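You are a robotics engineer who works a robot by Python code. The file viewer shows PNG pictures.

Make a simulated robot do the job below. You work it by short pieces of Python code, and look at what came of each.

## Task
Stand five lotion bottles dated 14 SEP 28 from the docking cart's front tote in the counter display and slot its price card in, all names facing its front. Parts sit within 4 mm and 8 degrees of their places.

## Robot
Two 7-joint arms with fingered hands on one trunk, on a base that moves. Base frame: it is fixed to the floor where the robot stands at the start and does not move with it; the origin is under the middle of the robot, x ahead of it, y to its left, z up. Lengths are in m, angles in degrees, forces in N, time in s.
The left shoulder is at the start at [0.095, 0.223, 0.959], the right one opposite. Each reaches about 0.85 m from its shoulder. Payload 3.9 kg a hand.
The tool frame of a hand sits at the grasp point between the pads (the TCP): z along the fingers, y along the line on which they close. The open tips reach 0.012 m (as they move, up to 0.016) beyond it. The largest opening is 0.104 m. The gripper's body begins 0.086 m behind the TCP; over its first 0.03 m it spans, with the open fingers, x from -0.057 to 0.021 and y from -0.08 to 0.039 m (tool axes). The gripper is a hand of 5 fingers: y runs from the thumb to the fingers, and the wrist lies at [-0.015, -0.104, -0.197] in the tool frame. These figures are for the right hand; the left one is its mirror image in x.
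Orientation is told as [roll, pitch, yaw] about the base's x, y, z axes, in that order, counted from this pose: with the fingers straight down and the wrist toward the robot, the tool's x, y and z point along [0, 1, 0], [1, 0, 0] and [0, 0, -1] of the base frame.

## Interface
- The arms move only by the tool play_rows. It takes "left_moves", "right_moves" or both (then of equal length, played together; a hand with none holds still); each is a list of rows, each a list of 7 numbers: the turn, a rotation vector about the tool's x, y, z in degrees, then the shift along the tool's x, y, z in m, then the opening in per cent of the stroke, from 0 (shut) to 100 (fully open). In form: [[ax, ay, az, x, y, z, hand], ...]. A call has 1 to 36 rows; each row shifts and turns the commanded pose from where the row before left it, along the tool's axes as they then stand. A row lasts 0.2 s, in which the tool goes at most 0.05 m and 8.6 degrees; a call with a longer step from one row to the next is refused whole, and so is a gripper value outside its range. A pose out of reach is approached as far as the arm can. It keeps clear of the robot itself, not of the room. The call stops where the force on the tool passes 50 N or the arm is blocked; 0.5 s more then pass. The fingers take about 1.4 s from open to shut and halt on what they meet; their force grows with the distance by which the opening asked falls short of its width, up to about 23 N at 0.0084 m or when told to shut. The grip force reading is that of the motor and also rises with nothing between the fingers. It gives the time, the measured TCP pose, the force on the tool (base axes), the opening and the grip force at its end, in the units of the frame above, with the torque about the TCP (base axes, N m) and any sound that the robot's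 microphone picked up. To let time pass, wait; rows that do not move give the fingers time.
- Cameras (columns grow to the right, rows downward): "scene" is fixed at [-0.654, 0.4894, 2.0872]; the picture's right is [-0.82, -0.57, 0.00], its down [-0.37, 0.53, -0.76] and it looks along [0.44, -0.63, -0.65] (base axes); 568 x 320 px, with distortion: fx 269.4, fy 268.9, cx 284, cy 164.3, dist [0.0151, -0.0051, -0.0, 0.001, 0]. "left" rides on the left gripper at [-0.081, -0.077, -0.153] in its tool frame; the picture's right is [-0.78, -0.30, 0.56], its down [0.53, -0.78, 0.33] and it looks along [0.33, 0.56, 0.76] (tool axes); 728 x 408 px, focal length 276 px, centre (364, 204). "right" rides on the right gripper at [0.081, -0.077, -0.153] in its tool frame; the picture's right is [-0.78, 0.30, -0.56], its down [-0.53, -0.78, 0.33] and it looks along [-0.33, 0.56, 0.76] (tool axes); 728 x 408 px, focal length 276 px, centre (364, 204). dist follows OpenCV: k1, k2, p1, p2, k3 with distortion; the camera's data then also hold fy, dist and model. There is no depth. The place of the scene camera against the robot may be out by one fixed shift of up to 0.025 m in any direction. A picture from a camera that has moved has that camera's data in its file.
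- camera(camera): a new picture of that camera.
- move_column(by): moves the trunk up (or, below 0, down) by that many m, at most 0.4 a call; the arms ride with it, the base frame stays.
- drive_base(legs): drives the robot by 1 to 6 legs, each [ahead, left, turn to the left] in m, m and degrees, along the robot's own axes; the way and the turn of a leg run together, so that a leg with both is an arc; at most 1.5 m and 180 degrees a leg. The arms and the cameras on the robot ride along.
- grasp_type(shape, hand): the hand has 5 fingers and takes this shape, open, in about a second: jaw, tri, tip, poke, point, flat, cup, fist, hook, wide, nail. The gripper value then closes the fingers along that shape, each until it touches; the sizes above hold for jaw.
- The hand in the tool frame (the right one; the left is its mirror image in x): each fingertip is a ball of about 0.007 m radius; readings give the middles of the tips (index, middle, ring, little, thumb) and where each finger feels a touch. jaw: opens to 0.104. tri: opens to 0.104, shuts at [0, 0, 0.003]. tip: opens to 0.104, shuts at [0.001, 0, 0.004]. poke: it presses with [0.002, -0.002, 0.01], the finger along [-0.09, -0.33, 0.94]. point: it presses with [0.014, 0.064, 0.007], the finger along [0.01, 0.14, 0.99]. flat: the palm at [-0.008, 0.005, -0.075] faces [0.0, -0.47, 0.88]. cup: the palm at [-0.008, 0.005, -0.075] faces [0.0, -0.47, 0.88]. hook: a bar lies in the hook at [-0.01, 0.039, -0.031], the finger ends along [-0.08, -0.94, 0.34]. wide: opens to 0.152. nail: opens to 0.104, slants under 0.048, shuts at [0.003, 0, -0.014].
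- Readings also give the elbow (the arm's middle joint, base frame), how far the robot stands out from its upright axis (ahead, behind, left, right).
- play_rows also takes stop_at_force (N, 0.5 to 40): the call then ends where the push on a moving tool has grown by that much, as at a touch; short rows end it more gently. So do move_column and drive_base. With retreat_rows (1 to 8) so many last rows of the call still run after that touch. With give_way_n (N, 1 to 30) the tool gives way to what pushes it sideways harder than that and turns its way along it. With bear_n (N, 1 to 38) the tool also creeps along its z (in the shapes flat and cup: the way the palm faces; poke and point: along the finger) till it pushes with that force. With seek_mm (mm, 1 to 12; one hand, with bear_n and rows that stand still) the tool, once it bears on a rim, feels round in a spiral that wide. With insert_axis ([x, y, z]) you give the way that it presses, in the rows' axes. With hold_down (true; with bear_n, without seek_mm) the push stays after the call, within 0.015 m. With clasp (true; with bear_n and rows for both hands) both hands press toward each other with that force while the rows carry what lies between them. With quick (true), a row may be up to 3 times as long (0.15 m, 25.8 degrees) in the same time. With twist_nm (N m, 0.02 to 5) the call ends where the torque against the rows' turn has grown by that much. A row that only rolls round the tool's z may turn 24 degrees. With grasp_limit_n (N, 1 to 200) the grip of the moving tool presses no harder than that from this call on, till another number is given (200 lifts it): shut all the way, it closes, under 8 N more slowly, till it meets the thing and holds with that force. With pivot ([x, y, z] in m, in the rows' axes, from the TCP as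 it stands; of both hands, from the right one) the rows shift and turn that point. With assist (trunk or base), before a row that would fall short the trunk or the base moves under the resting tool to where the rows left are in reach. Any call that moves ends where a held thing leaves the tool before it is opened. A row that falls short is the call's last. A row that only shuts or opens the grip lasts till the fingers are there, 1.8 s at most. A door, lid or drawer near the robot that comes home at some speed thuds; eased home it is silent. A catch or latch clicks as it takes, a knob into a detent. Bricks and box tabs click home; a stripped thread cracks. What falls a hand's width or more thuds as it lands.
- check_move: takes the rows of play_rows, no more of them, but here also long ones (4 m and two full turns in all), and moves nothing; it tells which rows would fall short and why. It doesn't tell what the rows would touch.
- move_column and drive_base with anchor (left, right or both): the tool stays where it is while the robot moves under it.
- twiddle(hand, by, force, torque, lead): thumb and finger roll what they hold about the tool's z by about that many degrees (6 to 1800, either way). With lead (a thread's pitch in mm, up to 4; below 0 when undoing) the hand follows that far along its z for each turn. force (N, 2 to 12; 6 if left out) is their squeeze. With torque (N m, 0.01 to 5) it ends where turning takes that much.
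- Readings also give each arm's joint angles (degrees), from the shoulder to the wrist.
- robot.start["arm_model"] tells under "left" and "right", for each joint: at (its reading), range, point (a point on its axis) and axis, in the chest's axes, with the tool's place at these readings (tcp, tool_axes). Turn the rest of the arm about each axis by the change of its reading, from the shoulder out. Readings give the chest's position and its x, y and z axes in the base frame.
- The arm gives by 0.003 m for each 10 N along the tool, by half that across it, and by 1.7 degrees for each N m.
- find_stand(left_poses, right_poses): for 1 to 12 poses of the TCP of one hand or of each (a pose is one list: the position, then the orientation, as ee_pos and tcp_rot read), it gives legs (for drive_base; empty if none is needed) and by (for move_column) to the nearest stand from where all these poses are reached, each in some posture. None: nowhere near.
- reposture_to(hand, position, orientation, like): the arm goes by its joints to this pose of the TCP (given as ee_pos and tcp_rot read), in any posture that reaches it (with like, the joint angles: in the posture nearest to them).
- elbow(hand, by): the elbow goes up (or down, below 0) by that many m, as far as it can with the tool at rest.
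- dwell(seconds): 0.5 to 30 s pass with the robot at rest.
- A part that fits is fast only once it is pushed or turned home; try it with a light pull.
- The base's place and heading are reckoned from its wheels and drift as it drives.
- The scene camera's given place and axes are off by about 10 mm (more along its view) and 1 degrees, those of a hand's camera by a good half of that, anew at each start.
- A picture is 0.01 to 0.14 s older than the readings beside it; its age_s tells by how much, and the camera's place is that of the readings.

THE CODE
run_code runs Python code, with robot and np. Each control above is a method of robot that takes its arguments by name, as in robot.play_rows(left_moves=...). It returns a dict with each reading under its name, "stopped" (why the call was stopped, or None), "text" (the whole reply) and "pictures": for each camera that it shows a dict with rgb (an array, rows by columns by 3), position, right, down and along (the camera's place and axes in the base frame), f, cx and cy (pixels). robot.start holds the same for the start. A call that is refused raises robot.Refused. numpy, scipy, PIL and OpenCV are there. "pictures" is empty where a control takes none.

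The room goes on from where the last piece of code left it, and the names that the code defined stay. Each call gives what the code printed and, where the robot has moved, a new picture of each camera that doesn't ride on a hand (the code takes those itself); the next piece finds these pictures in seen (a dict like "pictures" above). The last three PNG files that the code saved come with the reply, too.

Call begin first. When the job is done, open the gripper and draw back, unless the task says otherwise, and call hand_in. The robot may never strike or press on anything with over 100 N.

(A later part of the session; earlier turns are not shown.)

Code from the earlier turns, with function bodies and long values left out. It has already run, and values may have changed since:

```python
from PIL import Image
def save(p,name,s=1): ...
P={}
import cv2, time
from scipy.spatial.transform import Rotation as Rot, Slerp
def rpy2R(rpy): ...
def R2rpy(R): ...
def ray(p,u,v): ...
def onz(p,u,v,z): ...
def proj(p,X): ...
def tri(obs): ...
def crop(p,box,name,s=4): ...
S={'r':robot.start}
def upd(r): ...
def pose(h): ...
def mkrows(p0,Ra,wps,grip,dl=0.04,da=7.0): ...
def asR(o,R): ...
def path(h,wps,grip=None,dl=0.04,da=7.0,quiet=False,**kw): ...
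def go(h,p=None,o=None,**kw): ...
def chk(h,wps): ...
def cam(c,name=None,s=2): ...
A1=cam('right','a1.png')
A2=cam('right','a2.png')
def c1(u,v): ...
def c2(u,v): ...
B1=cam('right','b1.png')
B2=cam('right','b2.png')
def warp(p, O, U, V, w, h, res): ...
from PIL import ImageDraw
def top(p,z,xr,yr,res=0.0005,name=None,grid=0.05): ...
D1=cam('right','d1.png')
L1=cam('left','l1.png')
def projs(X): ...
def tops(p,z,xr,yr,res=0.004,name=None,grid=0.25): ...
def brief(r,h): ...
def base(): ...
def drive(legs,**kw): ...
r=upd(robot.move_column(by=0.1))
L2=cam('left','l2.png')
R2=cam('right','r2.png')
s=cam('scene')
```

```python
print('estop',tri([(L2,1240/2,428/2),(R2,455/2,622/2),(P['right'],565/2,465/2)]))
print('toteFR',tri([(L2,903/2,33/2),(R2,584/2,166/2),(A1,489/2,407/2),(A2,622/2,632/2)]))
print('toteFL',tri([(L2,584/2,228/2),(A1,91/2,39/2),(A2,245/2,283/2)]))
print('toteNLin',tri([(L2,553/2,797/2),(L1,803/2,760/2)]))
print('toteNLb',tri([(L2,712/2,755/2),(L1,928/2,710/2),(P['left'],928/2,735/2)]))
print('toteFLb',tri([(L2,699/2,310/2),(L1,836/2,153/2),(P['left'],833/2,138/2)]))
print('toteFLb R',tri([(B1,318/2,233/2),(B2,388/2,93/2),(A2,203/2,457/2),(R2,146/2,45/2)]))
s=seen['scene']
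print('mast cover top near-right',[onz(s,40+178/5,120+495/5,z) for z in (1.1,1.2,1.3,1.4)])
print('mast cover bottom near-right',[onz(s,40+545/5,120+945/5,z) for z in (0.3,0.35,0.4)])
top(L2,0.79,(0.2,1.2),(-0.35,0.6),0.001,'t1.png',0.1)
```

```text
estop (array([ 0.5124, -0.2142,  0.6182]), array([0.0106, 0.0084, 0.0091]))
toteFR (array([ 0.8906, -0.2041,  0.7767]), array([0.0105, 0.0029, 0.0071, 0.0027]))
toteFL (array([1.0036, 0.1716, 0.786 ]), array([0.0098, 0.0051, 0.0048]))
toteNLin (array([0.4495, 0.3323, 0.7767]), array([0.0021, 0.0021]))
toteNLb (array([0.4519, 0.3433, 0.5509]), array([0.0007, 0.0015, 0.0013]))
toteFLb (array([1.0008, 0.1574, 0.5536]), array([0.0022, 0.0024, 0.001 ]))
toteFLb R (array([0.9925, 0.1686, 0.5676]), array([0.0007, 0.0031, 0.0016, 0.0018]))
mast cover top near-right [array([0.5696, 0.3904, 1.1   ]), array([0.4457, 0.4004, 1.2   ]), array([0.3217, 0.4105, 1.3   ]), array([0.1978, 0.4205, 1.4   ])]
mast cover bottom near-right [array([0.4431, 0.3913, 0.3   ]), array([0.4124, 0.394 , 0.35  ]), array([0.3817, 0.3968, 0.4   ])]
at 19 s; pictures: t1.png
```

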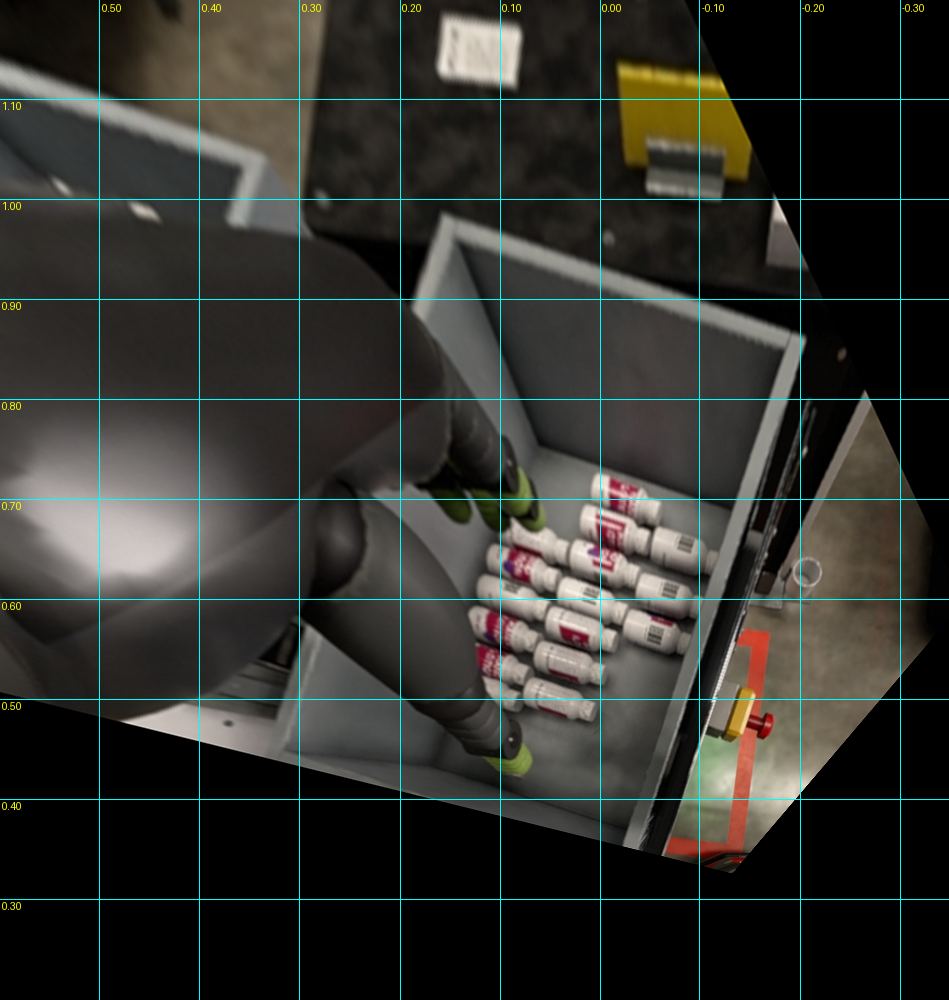

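```python
drive([[0.22,-0.04,0]])
IM={'left':[P['left'],L1,L2],'right':[P['right'],A1,A2,B1,B2,D1,R2]}
def cam(c,name=None,s=2):
    r=robot.camera(camera=c);p=r['pictures'][c]
    if c in IM:
        p['base']=S['r']['robot x, y, heading'];IM[c].append(p)
    if name: save(p,name,s)
    return p
go('left',(0.72,0.03,0.88),(0,0,-17))
L3=cam('left','l3.png')
chk('left',[((0.72,0.03,0.68),(0,0,-17))])
```

```text
left t 21.6 pos [0.7064, -0.0414, 0.971] rot [0.3, 0.2, -0.9] F [-0.2, 1.0, 0.1] T [0.01, 0.0, -0.01] w 0.1037 gf 0.0 elb [0.4499, 0.1183, 0.9536] J [63.2, 42.3, -22.4, 112.3, 48.3, -108.5, 32.3]
right t 21.6 pos [0.7649, -0.2834, 0.9992] rot [0.2, 0.2, -17.2] F [-0.2, 0.6, -0.3] T [0.0, -0.01, 0.01] w 0.1036 gf 0.1 elb [0.5587, -0.5183, 1.0593] J [92.6, -1.6, -58.9, 75.4, 35.7, -111.5, 71.2]
base [0.1841, -0.3139, -0.5] out [0.655, 0.415, 0.519, 0.284] chest [0.1932, -0.3147, 1.0822] [0.9909, -0.0091, -0.1344] travel [-0.199, 0.192]
left t 23.4 pos [0.718, 0.0297, 0.8848] rot [0.2, -0.1, -16.8] F [0.2, -0.5, 0.8] T [0.01, 0.03, -0.01] w 0.1037 gf 0.0 elb [0.3729, 0.1648, 0.9353] J [46.1, 53.9, -16.7, 103.8, 60.8, -84.1, 6.9]
every row is in reach
left fingertips at the last pose, as now bent (base frame): [[0.775, 0.007, 0.674], [0.781, 0.023, 0.673], [0.787, 0.039, 0.677], [0.788, 0.054, 0.696], [0.665, 0.047, 0.675]]
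at 23 s; pictures: scene, l3.png
```

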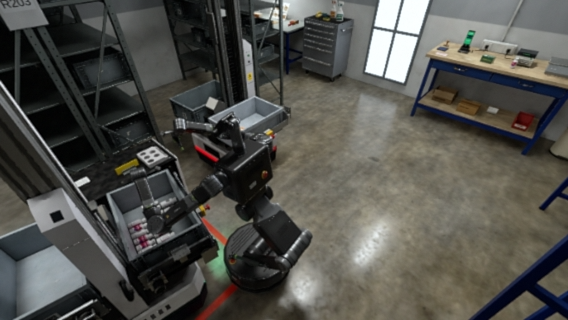

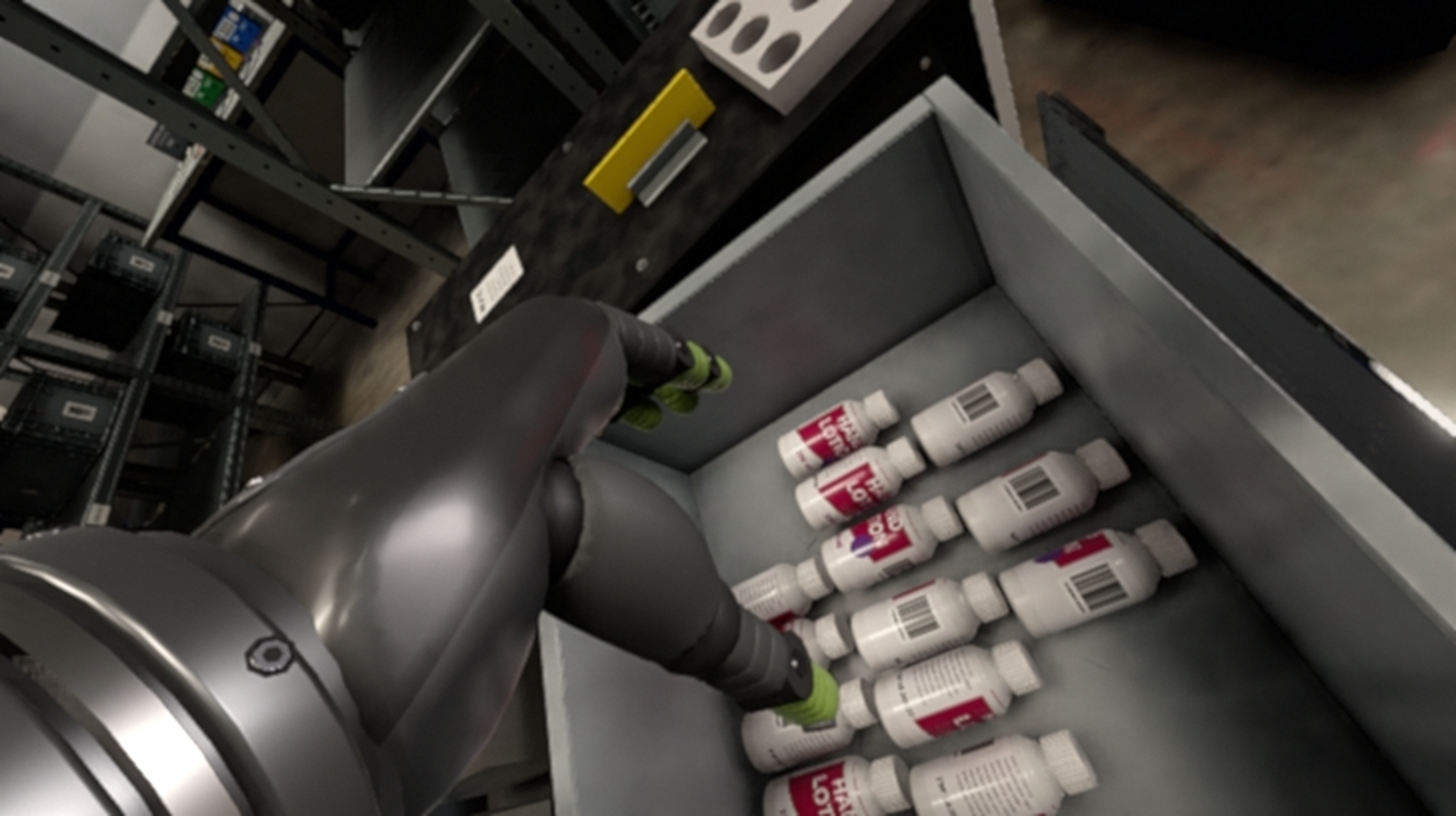

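```python
AM=robot.start['arm_model']
def fk(h,q,r=None):
    r=r or S['r'];m=AM[h];C=np.array(r['chest axes']).T;c=np.array(r['chest position'])
    R=np.eye(3);t=np.zeros(3);pts=[];axs=[]
    for i in range(7):
        a=np.array(m['axis'][i]);p=np.array(m['point'][i])
        pts.append(R@p+t);axs.append(R@a)
        Ri=Rot.from_rotvec(a/np.linalg.norm(a)*np.radians(q[i]-m['at'][i])).as_matrix()
        t=t+R@(p-Ri@p);R=R@Ri
    tcp=R@np.array(m['tcp'])+t;Rt=R@np.array(m['tool_axes']).T
    return np.array(pts)@C.T+c,np.array(axs)@C.T,C@tcp+c,C@Rt
for h in ('left','right'):
    pts,axs,tcp,Rt=fk(h,S['r'][h+'_joint angles']);print(tcp,R2rpy(Rt),S['r'][h+'_ee_pos'],S['r'][h+'_elbow']);print(pts, (pts[5:]-tcp)@Rt)
TA=np.radians(-17.4);TU=np.array([np.cos(TA),np.sin(TA),0]);TV=np.array([-np.sin(TA),np.cos(TA),0]);TO=np.array([0.99,0.165,0])
def uv(X): X=np.array(X);return np.stack([(X-TO)@TU,(X-TO)@TV,X[...,2]],-1)
def xyz(u,v,z): return TO+u*TU+v*TV+np.array([0,0,z])
BOX={'farwall':((0,-0.38,0.55),(0.02,0.02,0.79)),'nearwall':((-0.59,-0.38,0.55),(-0.565,0.02,0.79)),'leftwall':((-0.59,0,0.55),(0.02,0.02,0.79)),'rightwall':((-0.59,-0.385,0.55),(0.02,-0.36,0.79)),
 'mast':((-0.65,0.035,0.3),(-0.15,0.25,2.0)),'carrier':((-0.68,-0.43,0.45),(0.05,-0.385,0.70))}
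def clear(h,q=None,r=None):
    r=r or S['r'];q=r[h+'_joint angles'] if q is None else q
    pts,axs,tcp,Rt=fk(h,q,r);sx=1 if h=='right' else -1
    segs={'upper':(pts[1],pts[3],0.055),'fore':(pts[3],pts[4],0.05),'fore2':(pts[4],pts[5],0.045),'wrist':(pts[5],pts[6],0.045),'palm':(pts[6],tcp+Rt@np.array([-0.015*sx,-0.02,-0.08]),0.042),'cam':(tcp+Rt@np.array([0.081*sx,-0.077,-0.153]),pts[6],0.022)}
    out={}
    for n,(a,b,rad) in segs.items():
        X=uv(a+(b-a)*np.linspace(0,1,15)[:,None]);best=(9,'')
        for bn,(lo,hi) in BOX.items():
            d=np.linalg.norm(np.maximum(0,np.maximum(np.array(lo)-X,X-np.array(hi))),axis=1).min()-rad
            if d<best[0]:best=(round(float(d),3),bn)
        out[n]=best
    return out
print(clear('left'))
go('left',(0.72,0.03,0.78),(0,0,-17));print(clear('left'))
```

```text
[0.7163 0.0289 0.8867] [  0.2481  -0.1668 -16.8947] [0.718, 0.0297, 0.8848] [0.3729, 0.1648, 0.9353]
[[ 0.2322 -0.1613  1.0785]
 [ 0.2329 -0.0918  1.0784]
 [ 0.2697 -0.0129  1.033 ]
 [ 0.3734  0.1679  0.9352]
 [ 0.4601  0.1476  0.978 ]
 [ 0.6199  0.0729  1.0837]
 [ 0.6517  0.0635  1.04  ]] [[ 0.015  -0.1045 -0.1972]
 [ 0.015  -0.0714 -0.1534]]
[ 0.764  -0.2829  1.0033] [  0.2039   0.0662 -17.1842] [0.7651, -0.2834, 0.9992] [0.5587, -0.5183, 1.0593]
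[[ 0.2295 -0.4684  1.0791]
 [ 0.2289 -0.5379  1.0792]
 [ 0.3268 -0.5362  1.0707]
 [ 0.5559 -0.5152  1.0609]
 [ 0.6021 -0.4385  1.1026]
 [ 0.6598 -0.2671  1.2006]
 [ 0.6915 -0.2767  1.1567]] [[-0.015  -0.1044 -0.1972]
 [-0.015  -0.0713 -0.1533]]
{'upper': (0.09, 'nearwall'), 'fore': (0.095, 'nearwall'), 'fore2': (0.154, 'nearwall'), 'wrist': (0.188, 'mast'), 'palm': (0.19, 'mast'), 'cam': (0.211, 'mast')}
left t 24.4 pos [0.7215, 0.0306, 0.7769] rot [-0.1, 0.2, -16.9] F [-0.1, -0.3, -0.1] T [-0.03, 0.02, 0.02] w 0.1037 gf 0.0 elb [0.3441, 0.1576, 0.898] J [33.7, 51.4, -18.0, 99.6, 55.1, -70.1, 3.2]
{'upper': (0.056, 'nearwall'), 'fore': (0.061, 'nearwall'), 'fore2': (0.09, 'nearwall'), 'wrist': (0.173, 'rightwall'), 'palm': (0.137, 'rightwall'), 'cam': (0.136, 'rightwall')}
at 24 s; pictures: scene
```

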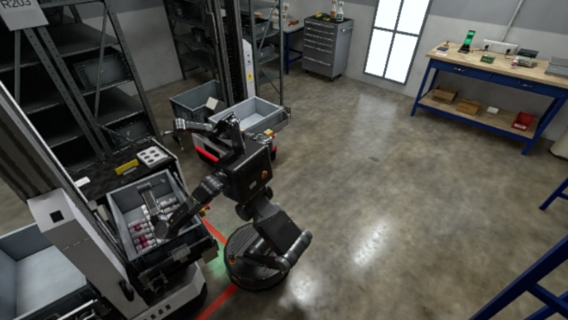

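```python
def elb(h,by):
    r=upd(robot.elbow(hand=h,by=by));brief(r,h);print(clear(h));return r
elb('left',0.1)
go('left',(0.72,0.03,0.67),(0,0,-17),dl=0.025);print(clear('left'))
L4=cam('left','l4.png')
crop(L4,(400,100,728,400),'c.png',4)
```

```text
left t 26.0 pos [0.7217, 0.0302, 0.7771] rot [0.0, 0.2, -16.9] F [0.3, -0.5, -0.6] T [-0.02, 0.02, 0.02] w 0.1037 gf 0.1 elb [0.3504, 0.2042, 0.9979] J [59.0, 67.8, -59.1, 99.8, 66.0, -51.0, 15.8]
{'upper': (0.134, 'mast'), 'fore': (0.139, 'mast'), 'fore2': (0.145, 'mast'), 'wrist': (0.172, 'rightwall'), 'palm': (0.137, 'rightwall'), 'cam': (0.135, 'rightwall')}
left t 27.3 pos [0.7192, 0.029, 0.6672] rot [0.0, 0.2, -16.9] F [-0.3, -0.3, 0.2] T [-0.02, -0.05, 0.02] w 0.1037 gf 0.2 elb [0.3531, 0.1843, 0.9552] J [49.0, 61.8, -62.0, 90.4, 58.6, -38.2, 15.3]
{'upper': (0.111, 'nearwall'), 'fore': (0.088, 'nearwall'), 'fore2': (0.093, 'nearwall'), 'wrist': (0.122, 'rightwall'), 'palm': (0.122, 'rightwall'), 'cam': (0.052, 'rightwall')}
at 27 s; pictures: scene, l4.png, c.png
```

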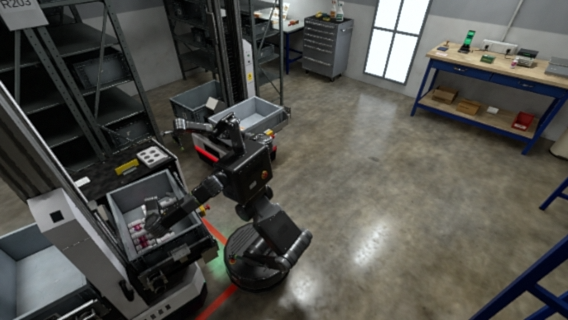

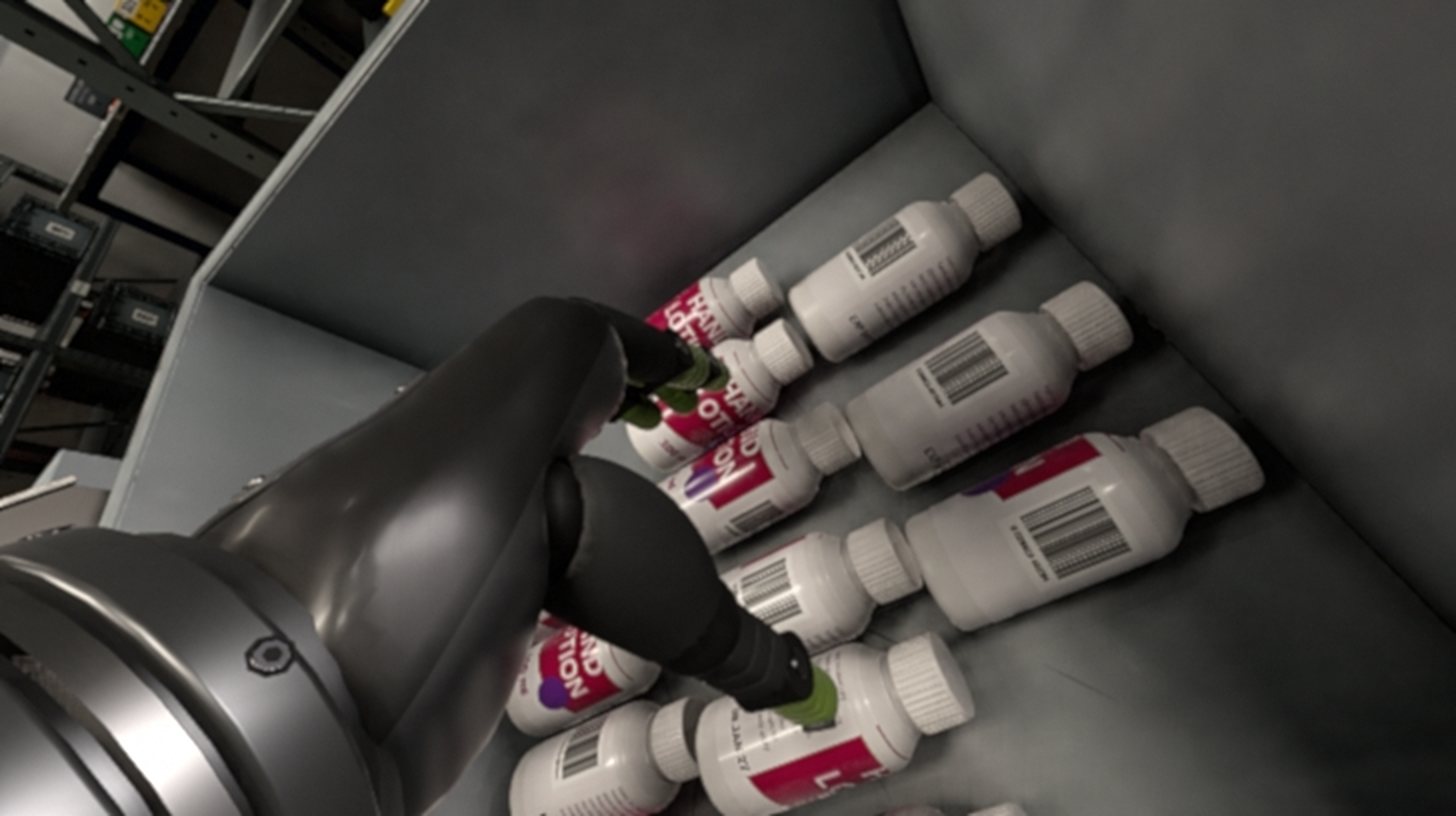

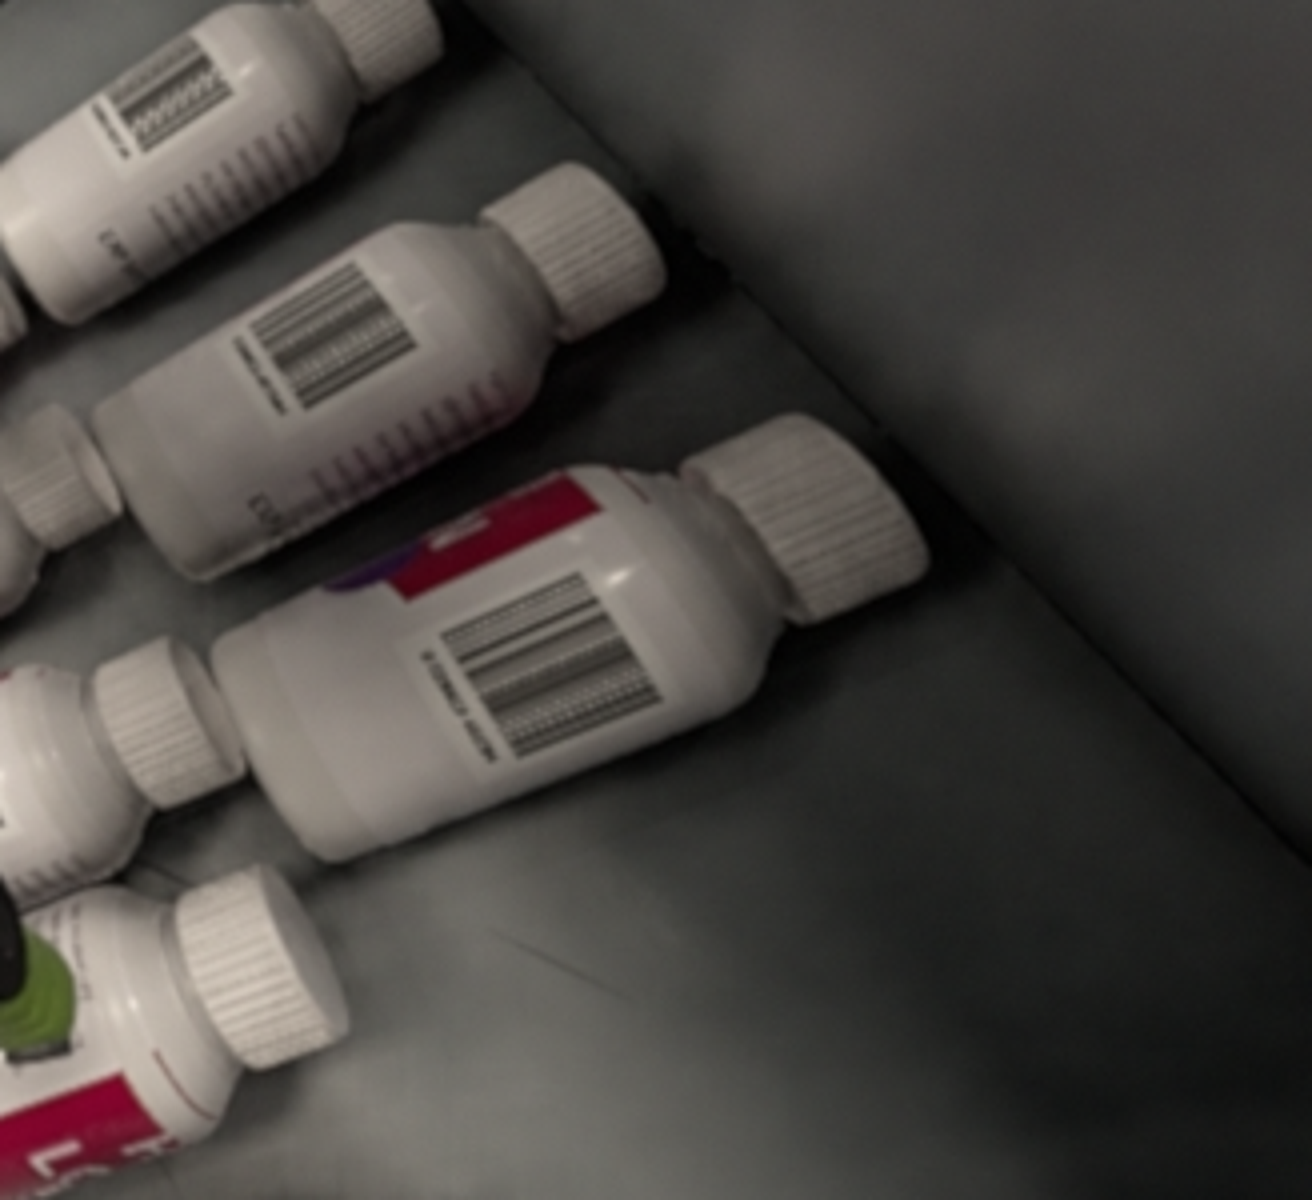

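```python
go('left',(0.66,0.06,0.66),(0,0,-17),dl=0.025);print(clear('left'))
L5=cam('left','l5.png')
crop(L5,(380,30,680,270),'c.png',5)
```

```text
left t 28.4 pos [0.66, 0.0607, 0.6618] rot [-0.3, -0.4, -17.3] F [-0.5, -0.8, -0.6] T [0.02, 0.02, 0.03] w 0.1037 gf 0.2 elb [0.3051, 0.2149, 0.9867] J [41.4, 72.3, -61.9, 98.3, 59.1, -30.1, 16.8]
{'upper': (0.138, 'mast'), 'fore': (0.099, 'nearwall'), 'fore2': (0.086, 'nearwall'), 'wrist': (0.134, 'rightwall'), 'palm': (0.135, 'rightwall'), 'cam': (0.063, 'rightwall')}
at 28 s; pictures: scene, l5.png, c.png
```

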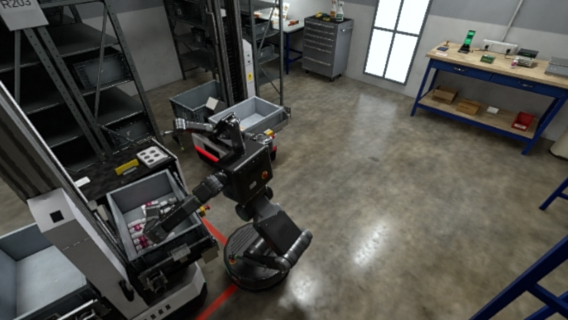

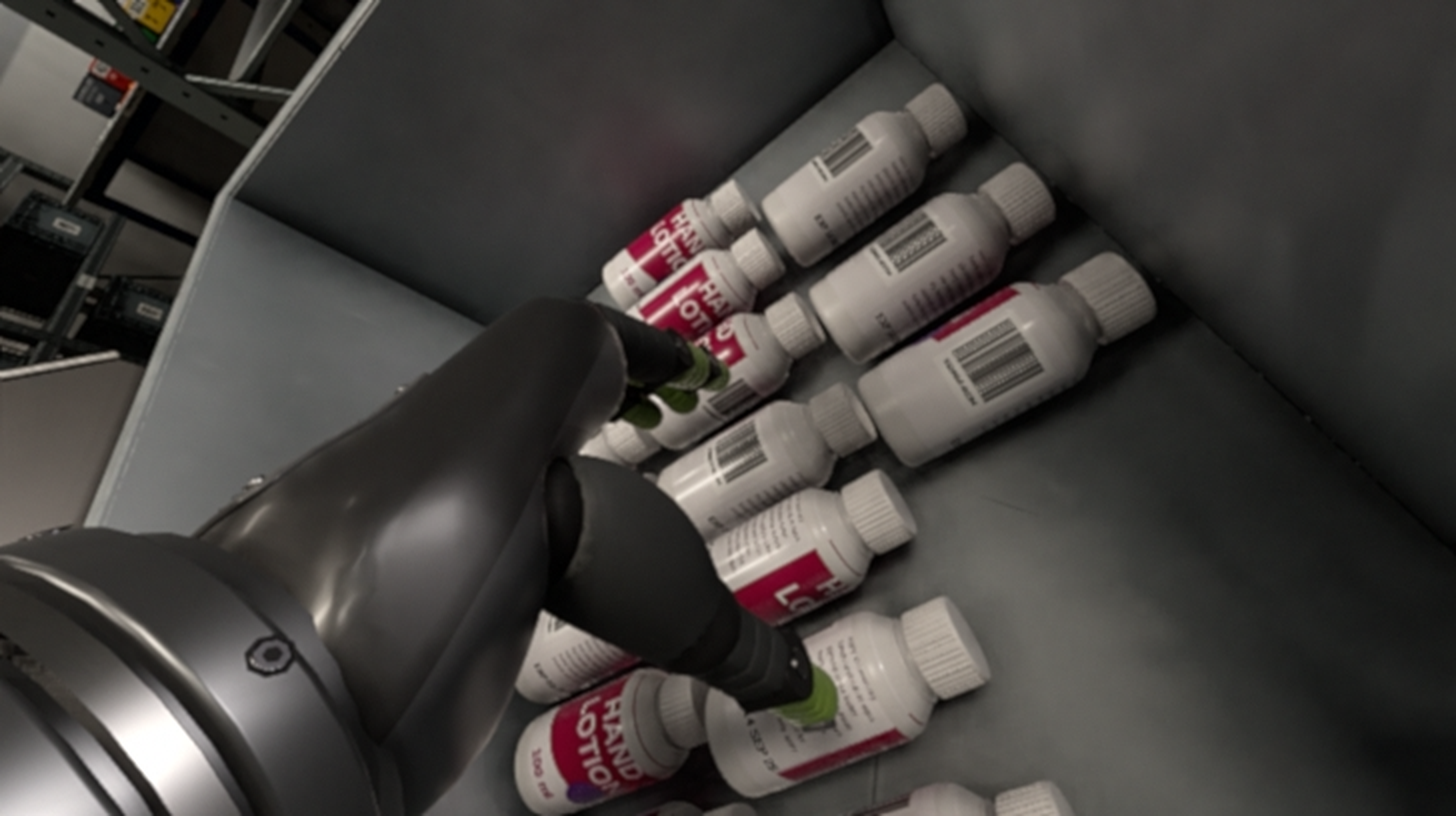

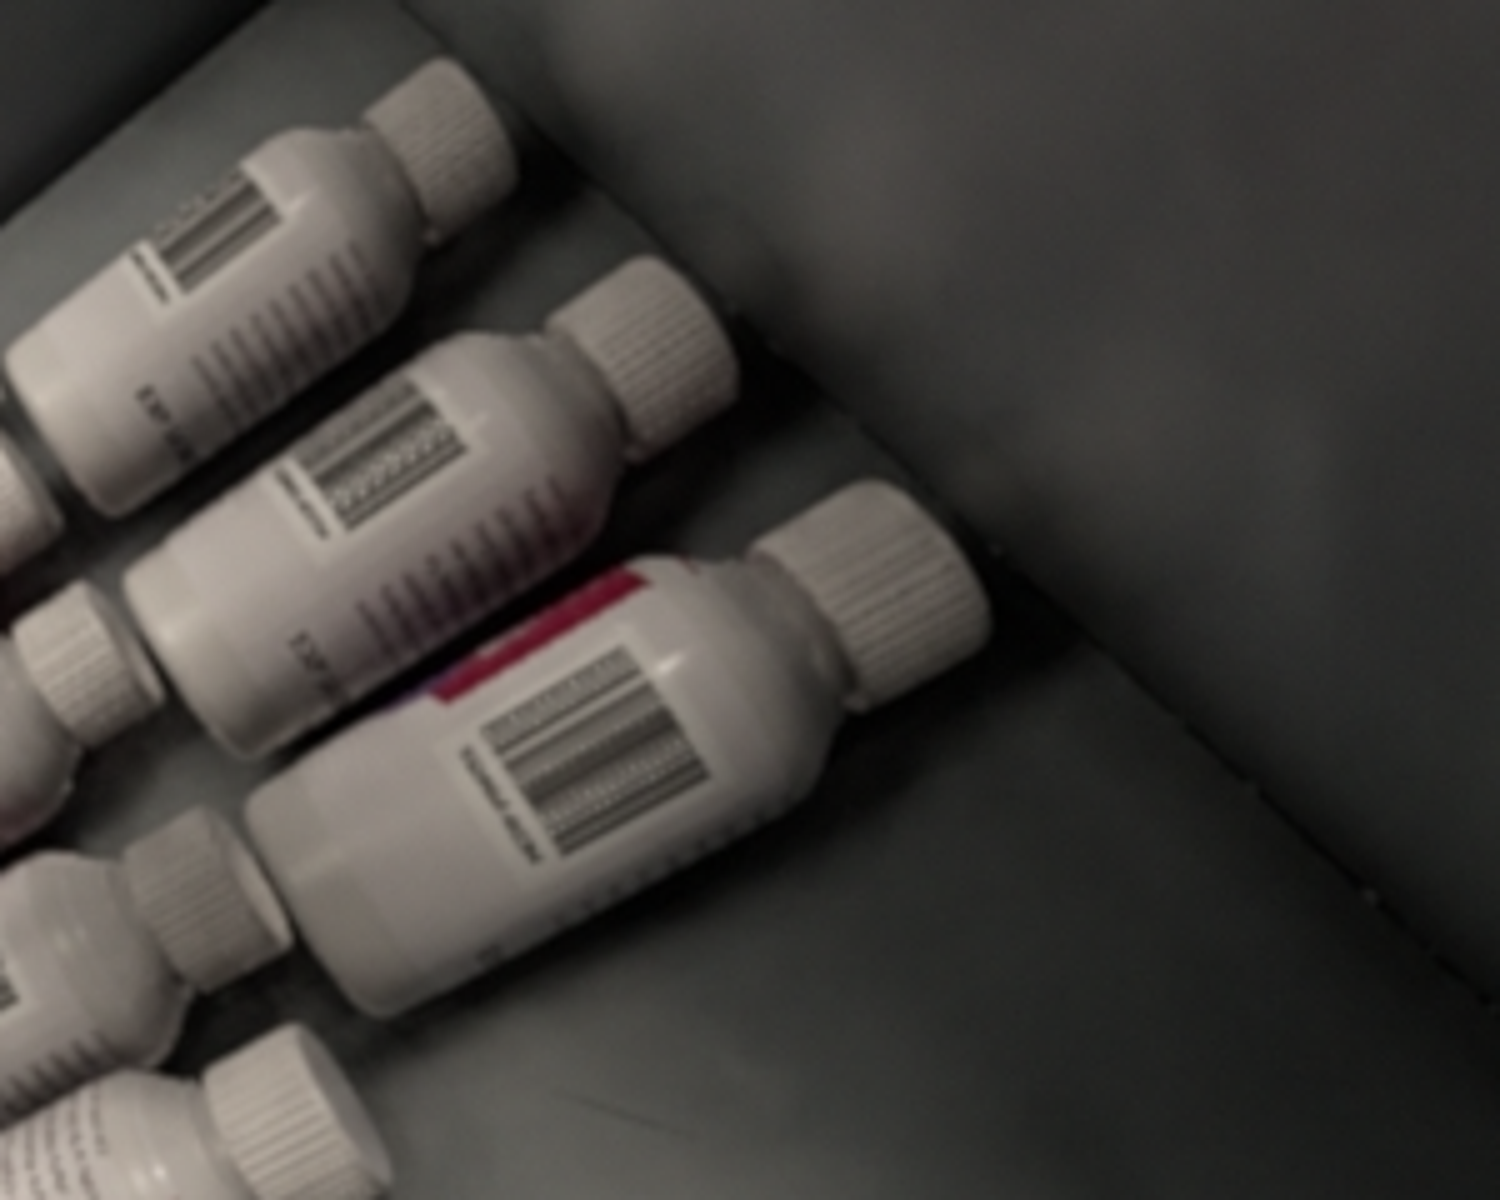

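```python
def step(h,p,o,minc=0.025,n=3,**kw):
    # go in n parts, checking the modelled clearance after each
    p0,Ra=pose(h);Rb=asR(o,Ra);p=np.array(p,float)
    sl=Slerp([0,1],Rot.from_matrix([Ra,Rb]))
    for k in range(1,n+1):
        r=go(h,p0+(p-p0)*k/n,sl(k/n).as_matrix(),quiet=(k<n),**kw)
        c=clear(h);m=min(c.items(),key=lambda kv:kv[1][0])
        if r['stopped'] or 'leant' in r['text'] or m[1][0]<minc:
            print('HALT',k,c);brief(r,h);raise RuntimeError('halt')
    print('  min clear',m);return r
step('left',(0.72,0.115,0.66),(0,0,-50),dl=0.025)
L6=cam('left','l6.png')
step('left',(0.80,0.10,0.66),(0,0,-50),dl=0.025)
L7=cam('left','l7.png')
```

```text
left t 31.3 pos [0.7192, 0.1154, 0.6599] rot [0.1, -0.4, -50.1] F [-0.5, 0.3, 0.2] T [0.02, 0.03, 0.02] w 0.1037 gf 0.1 elb [0.3742, 0.1778, 0.9514] J [52.4, 58.3, -57.2, 60.1, 110.3, -53.6, -69.1]
  min clear ('wrist', (0.035, 'leftwall'))
left t 34.0 pos [0.7992, 0.0982, 0.6599] rot [0.2, 0.1, -50.0] F [-0.7, 1.1, 0.0] T [0.01, -0.01, -0.01] w 0.1037 gf 0.1 elb [0.465, 0.0974, 0.9469] J [65.7, 39.2, -56.7, 28.8, 105.7, -61.7, -78.7]
  min clear ('wrist', (0.029, 'leftwall'))
at 34 s; pictures: scene, l6.png, l7.png
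```

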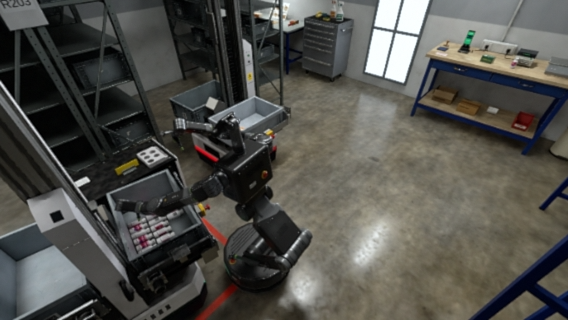

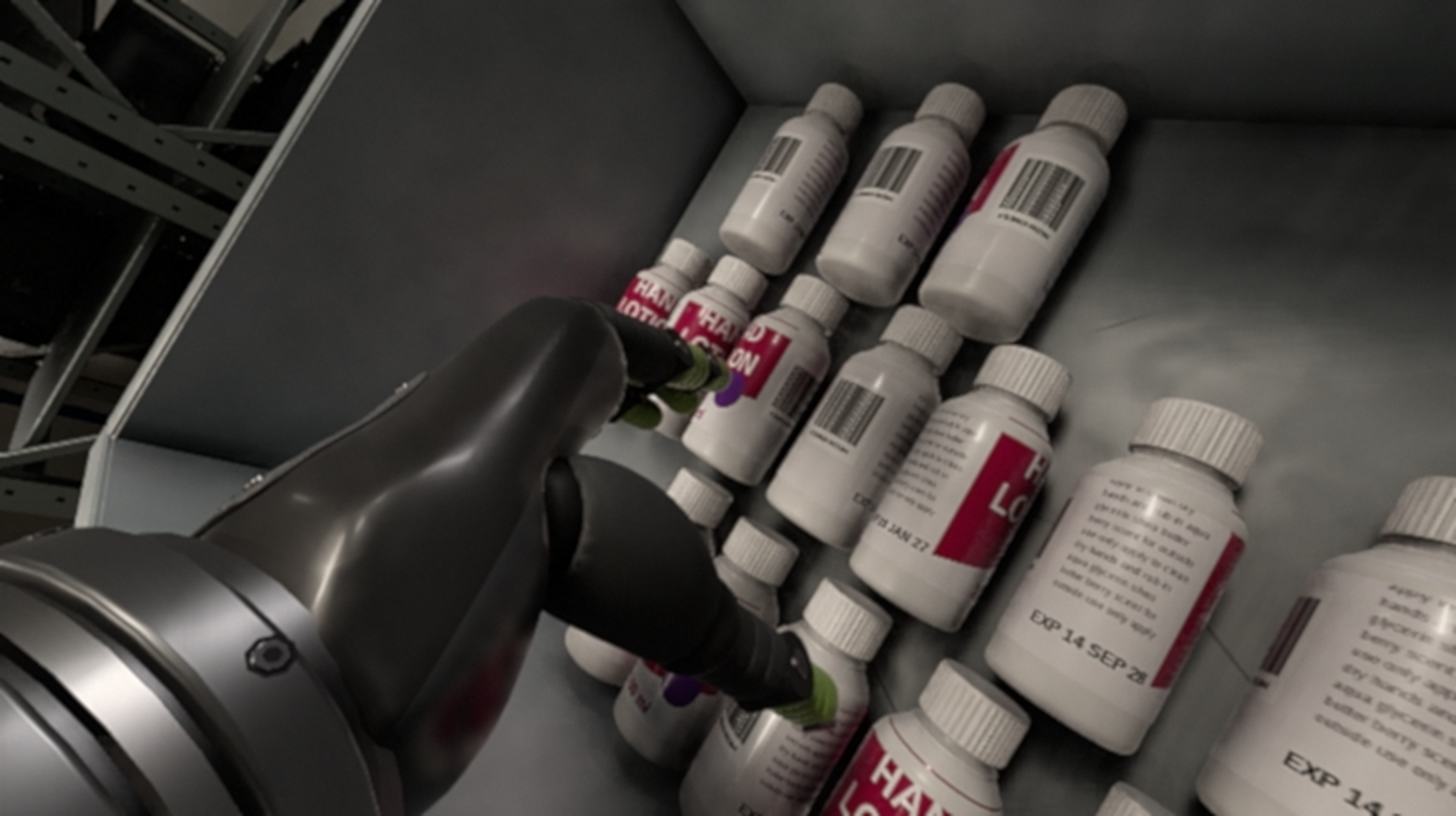

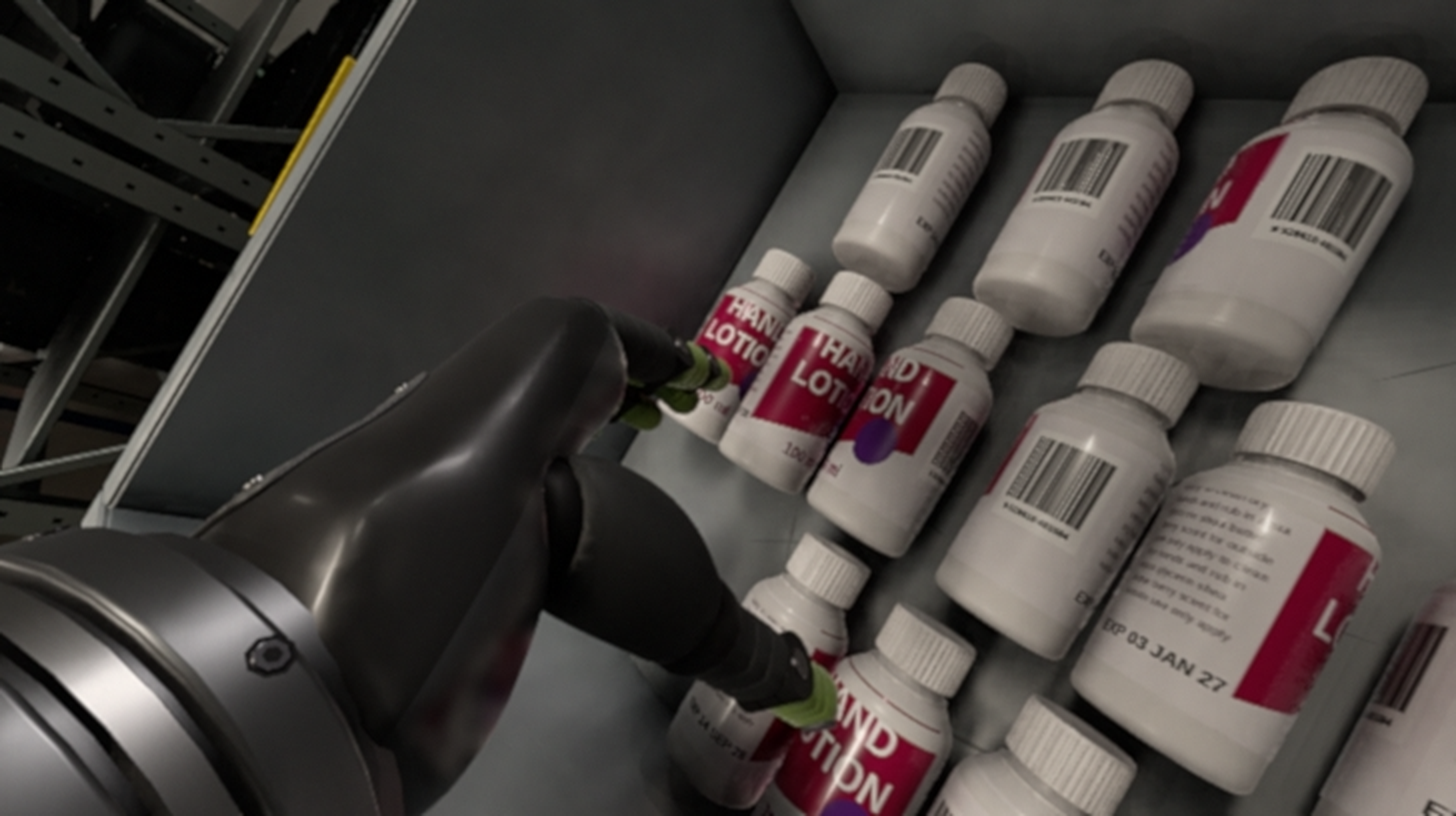

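```python
crop(L7,(325,330,405,408),'c1.png',10)
step('left',(0.66,0.125,0.66),(0,0,-50),dl=0.025)
L8=cam('left','l8.png')
step('left',(0.60,0.14,0.68),(0,0,-45),dl=0.025)
L9=cam('left','l9.png')
```

```text
left t 36.7 pos [0.661, 0.1265, 0.659] rot [0.2, 0.2, -49.9] F [-0.1, 0.0, -0.5] T [0.01, -0.01, -0.01] w 0.1037 gf 0.0 elb [0.3246, 0.2048, 0.9752] J [44.3, 68.7, -57.1, 73.6, 114.7, -47.4, -68.2]
  min clear ('wrist', (0.044, 'leftwall'))
left t 39.1 pos [0.5997, 0.1415, 0.6816] rot [-0.2, -0.4, -44.8] F [-0.1, 0.8, 0.7] T [-0.06, 0.02, -0.03] w 0.1037 gf 0.1 elb [0.2723, 0.229, 1.0314] J [33.8, 82.8, -55.8, 88.2, 123.3, -37.0, -66.9]
  min clear ('wrist', (0.059, 'leftwall'))
at 39 s; pictures: scene, c1.png, l8.png, l9.png
```

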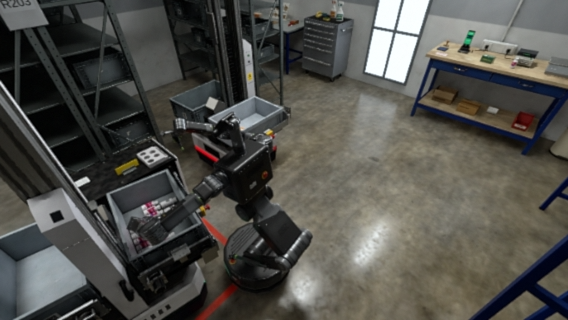

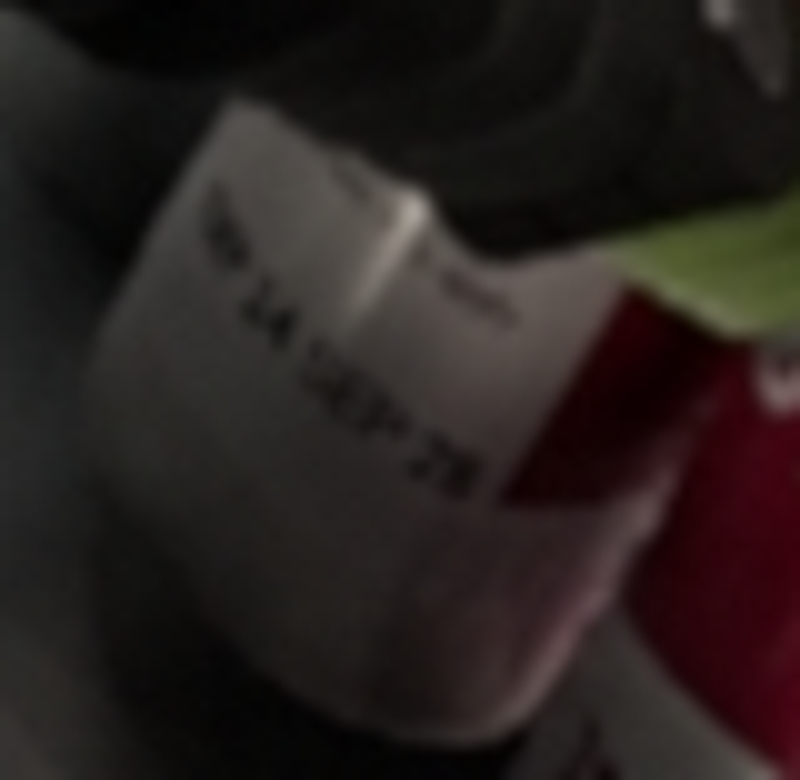

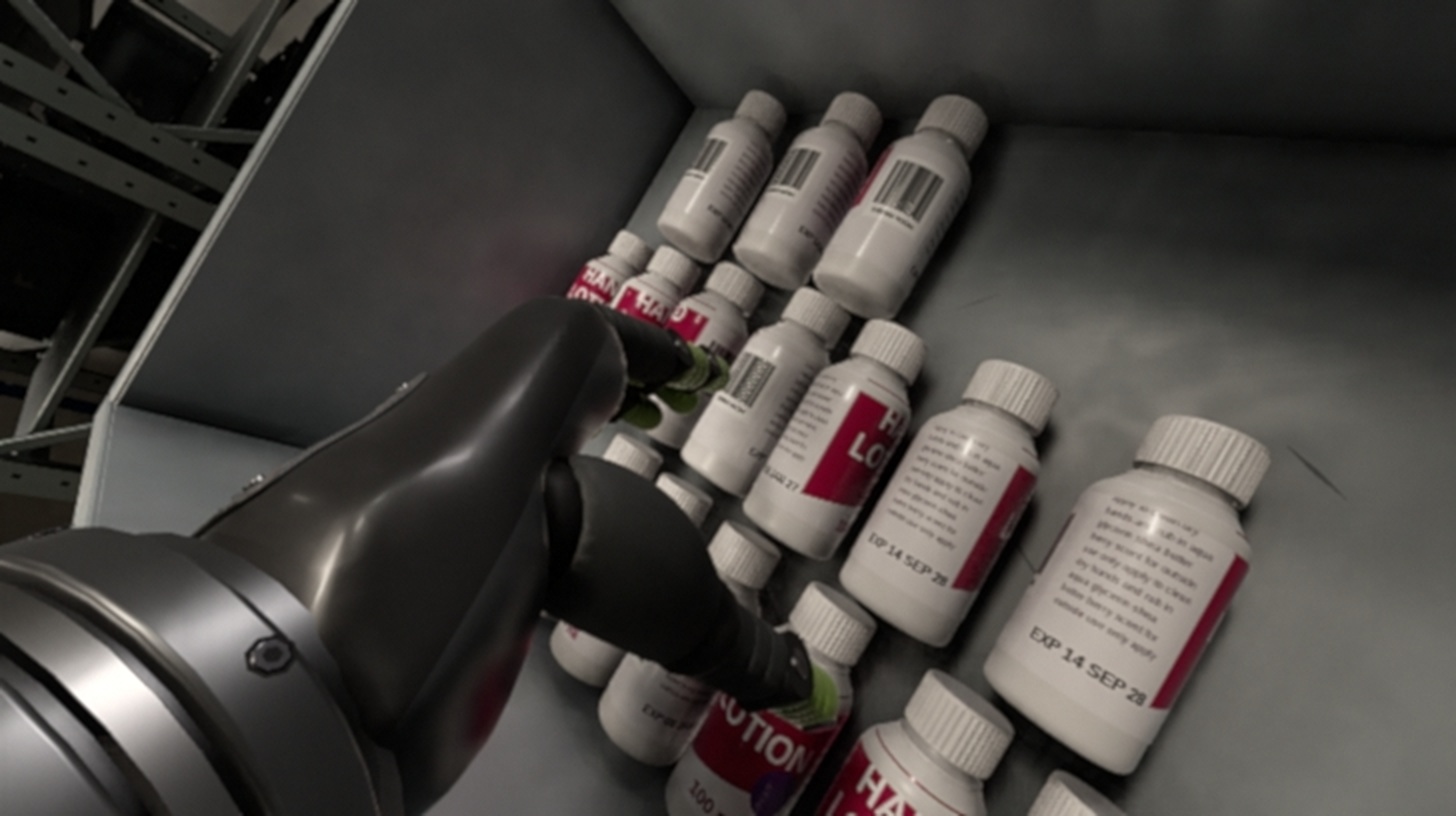

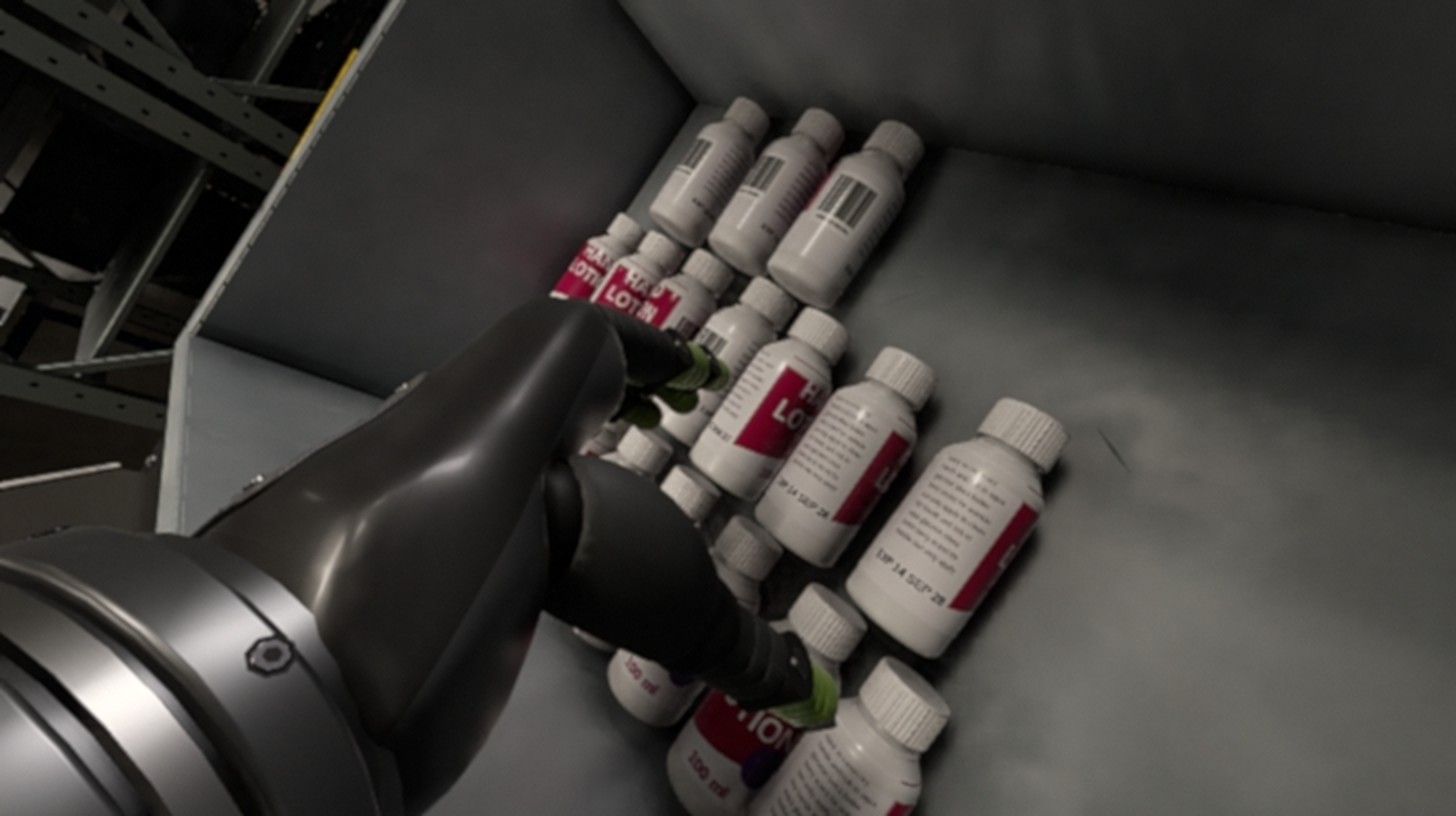

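```python
step('left',(0.60,0.18,0.70),(0,15,-25),dl=0.03,n=2)
L10=cam('left','l10.png')
step('left',(0.62,0.10,0.76),(0,20,10),dl=0.03,n=3)
L11=cam('left','l11.png')
step('left',(0.78,0.06,0.72),(0,30,-17),dl=0.03,n=3)
L12=cam('left','l12.png')
```

```text
left t 40.8 pos [0.6013, 0.1801, 0.7007] rot [0.0, 14.5, -24.6] F [0.2, -0.2, -0.9] T [-0.01, 0.0, -0.02] w 0.1037 gf 0.1 elb [0.2772, 0.2271, 1.0349] J [42.8, 82.3, -57.3, 89.9, 91.9, -47.0, -22.1]
  min clear ('palm', (0.045, 'leftwall'))
left t 43.6 pos [0.6205, 0.1003, 0.7582] rot [0.1, 19.7, 10.0] F [-0.1, -0.7, -0.7] T [0.02, -0.01, 0.01] w 0.1037 gf 0.0 elb [0.3086, 0.217, 1.0212] J [51.0, 76.9, -53.8, 105.0, 67.3, -69.5, 38.6]
  min clear ('palm', (0.122, 'leftwall'))
left t 47.8 pos [0.7792, 0.0602, 0.7191] rot [0.1, 29.5, -16.7] F [-0.2, -0.1, 0.9] T [-0.01, 0.03, 0.02] w 0.1037 gf 0.1 elb [0.4872, 0.089, 0.973] J [72.4, 36.8, -59.9, 47.4, 67.0, -79.1, -10.6]
  min clear ('palm', (0.108, 'leftwall'))
at 48 s; pictures: scene, l10.png, l11.png, l12.png
```

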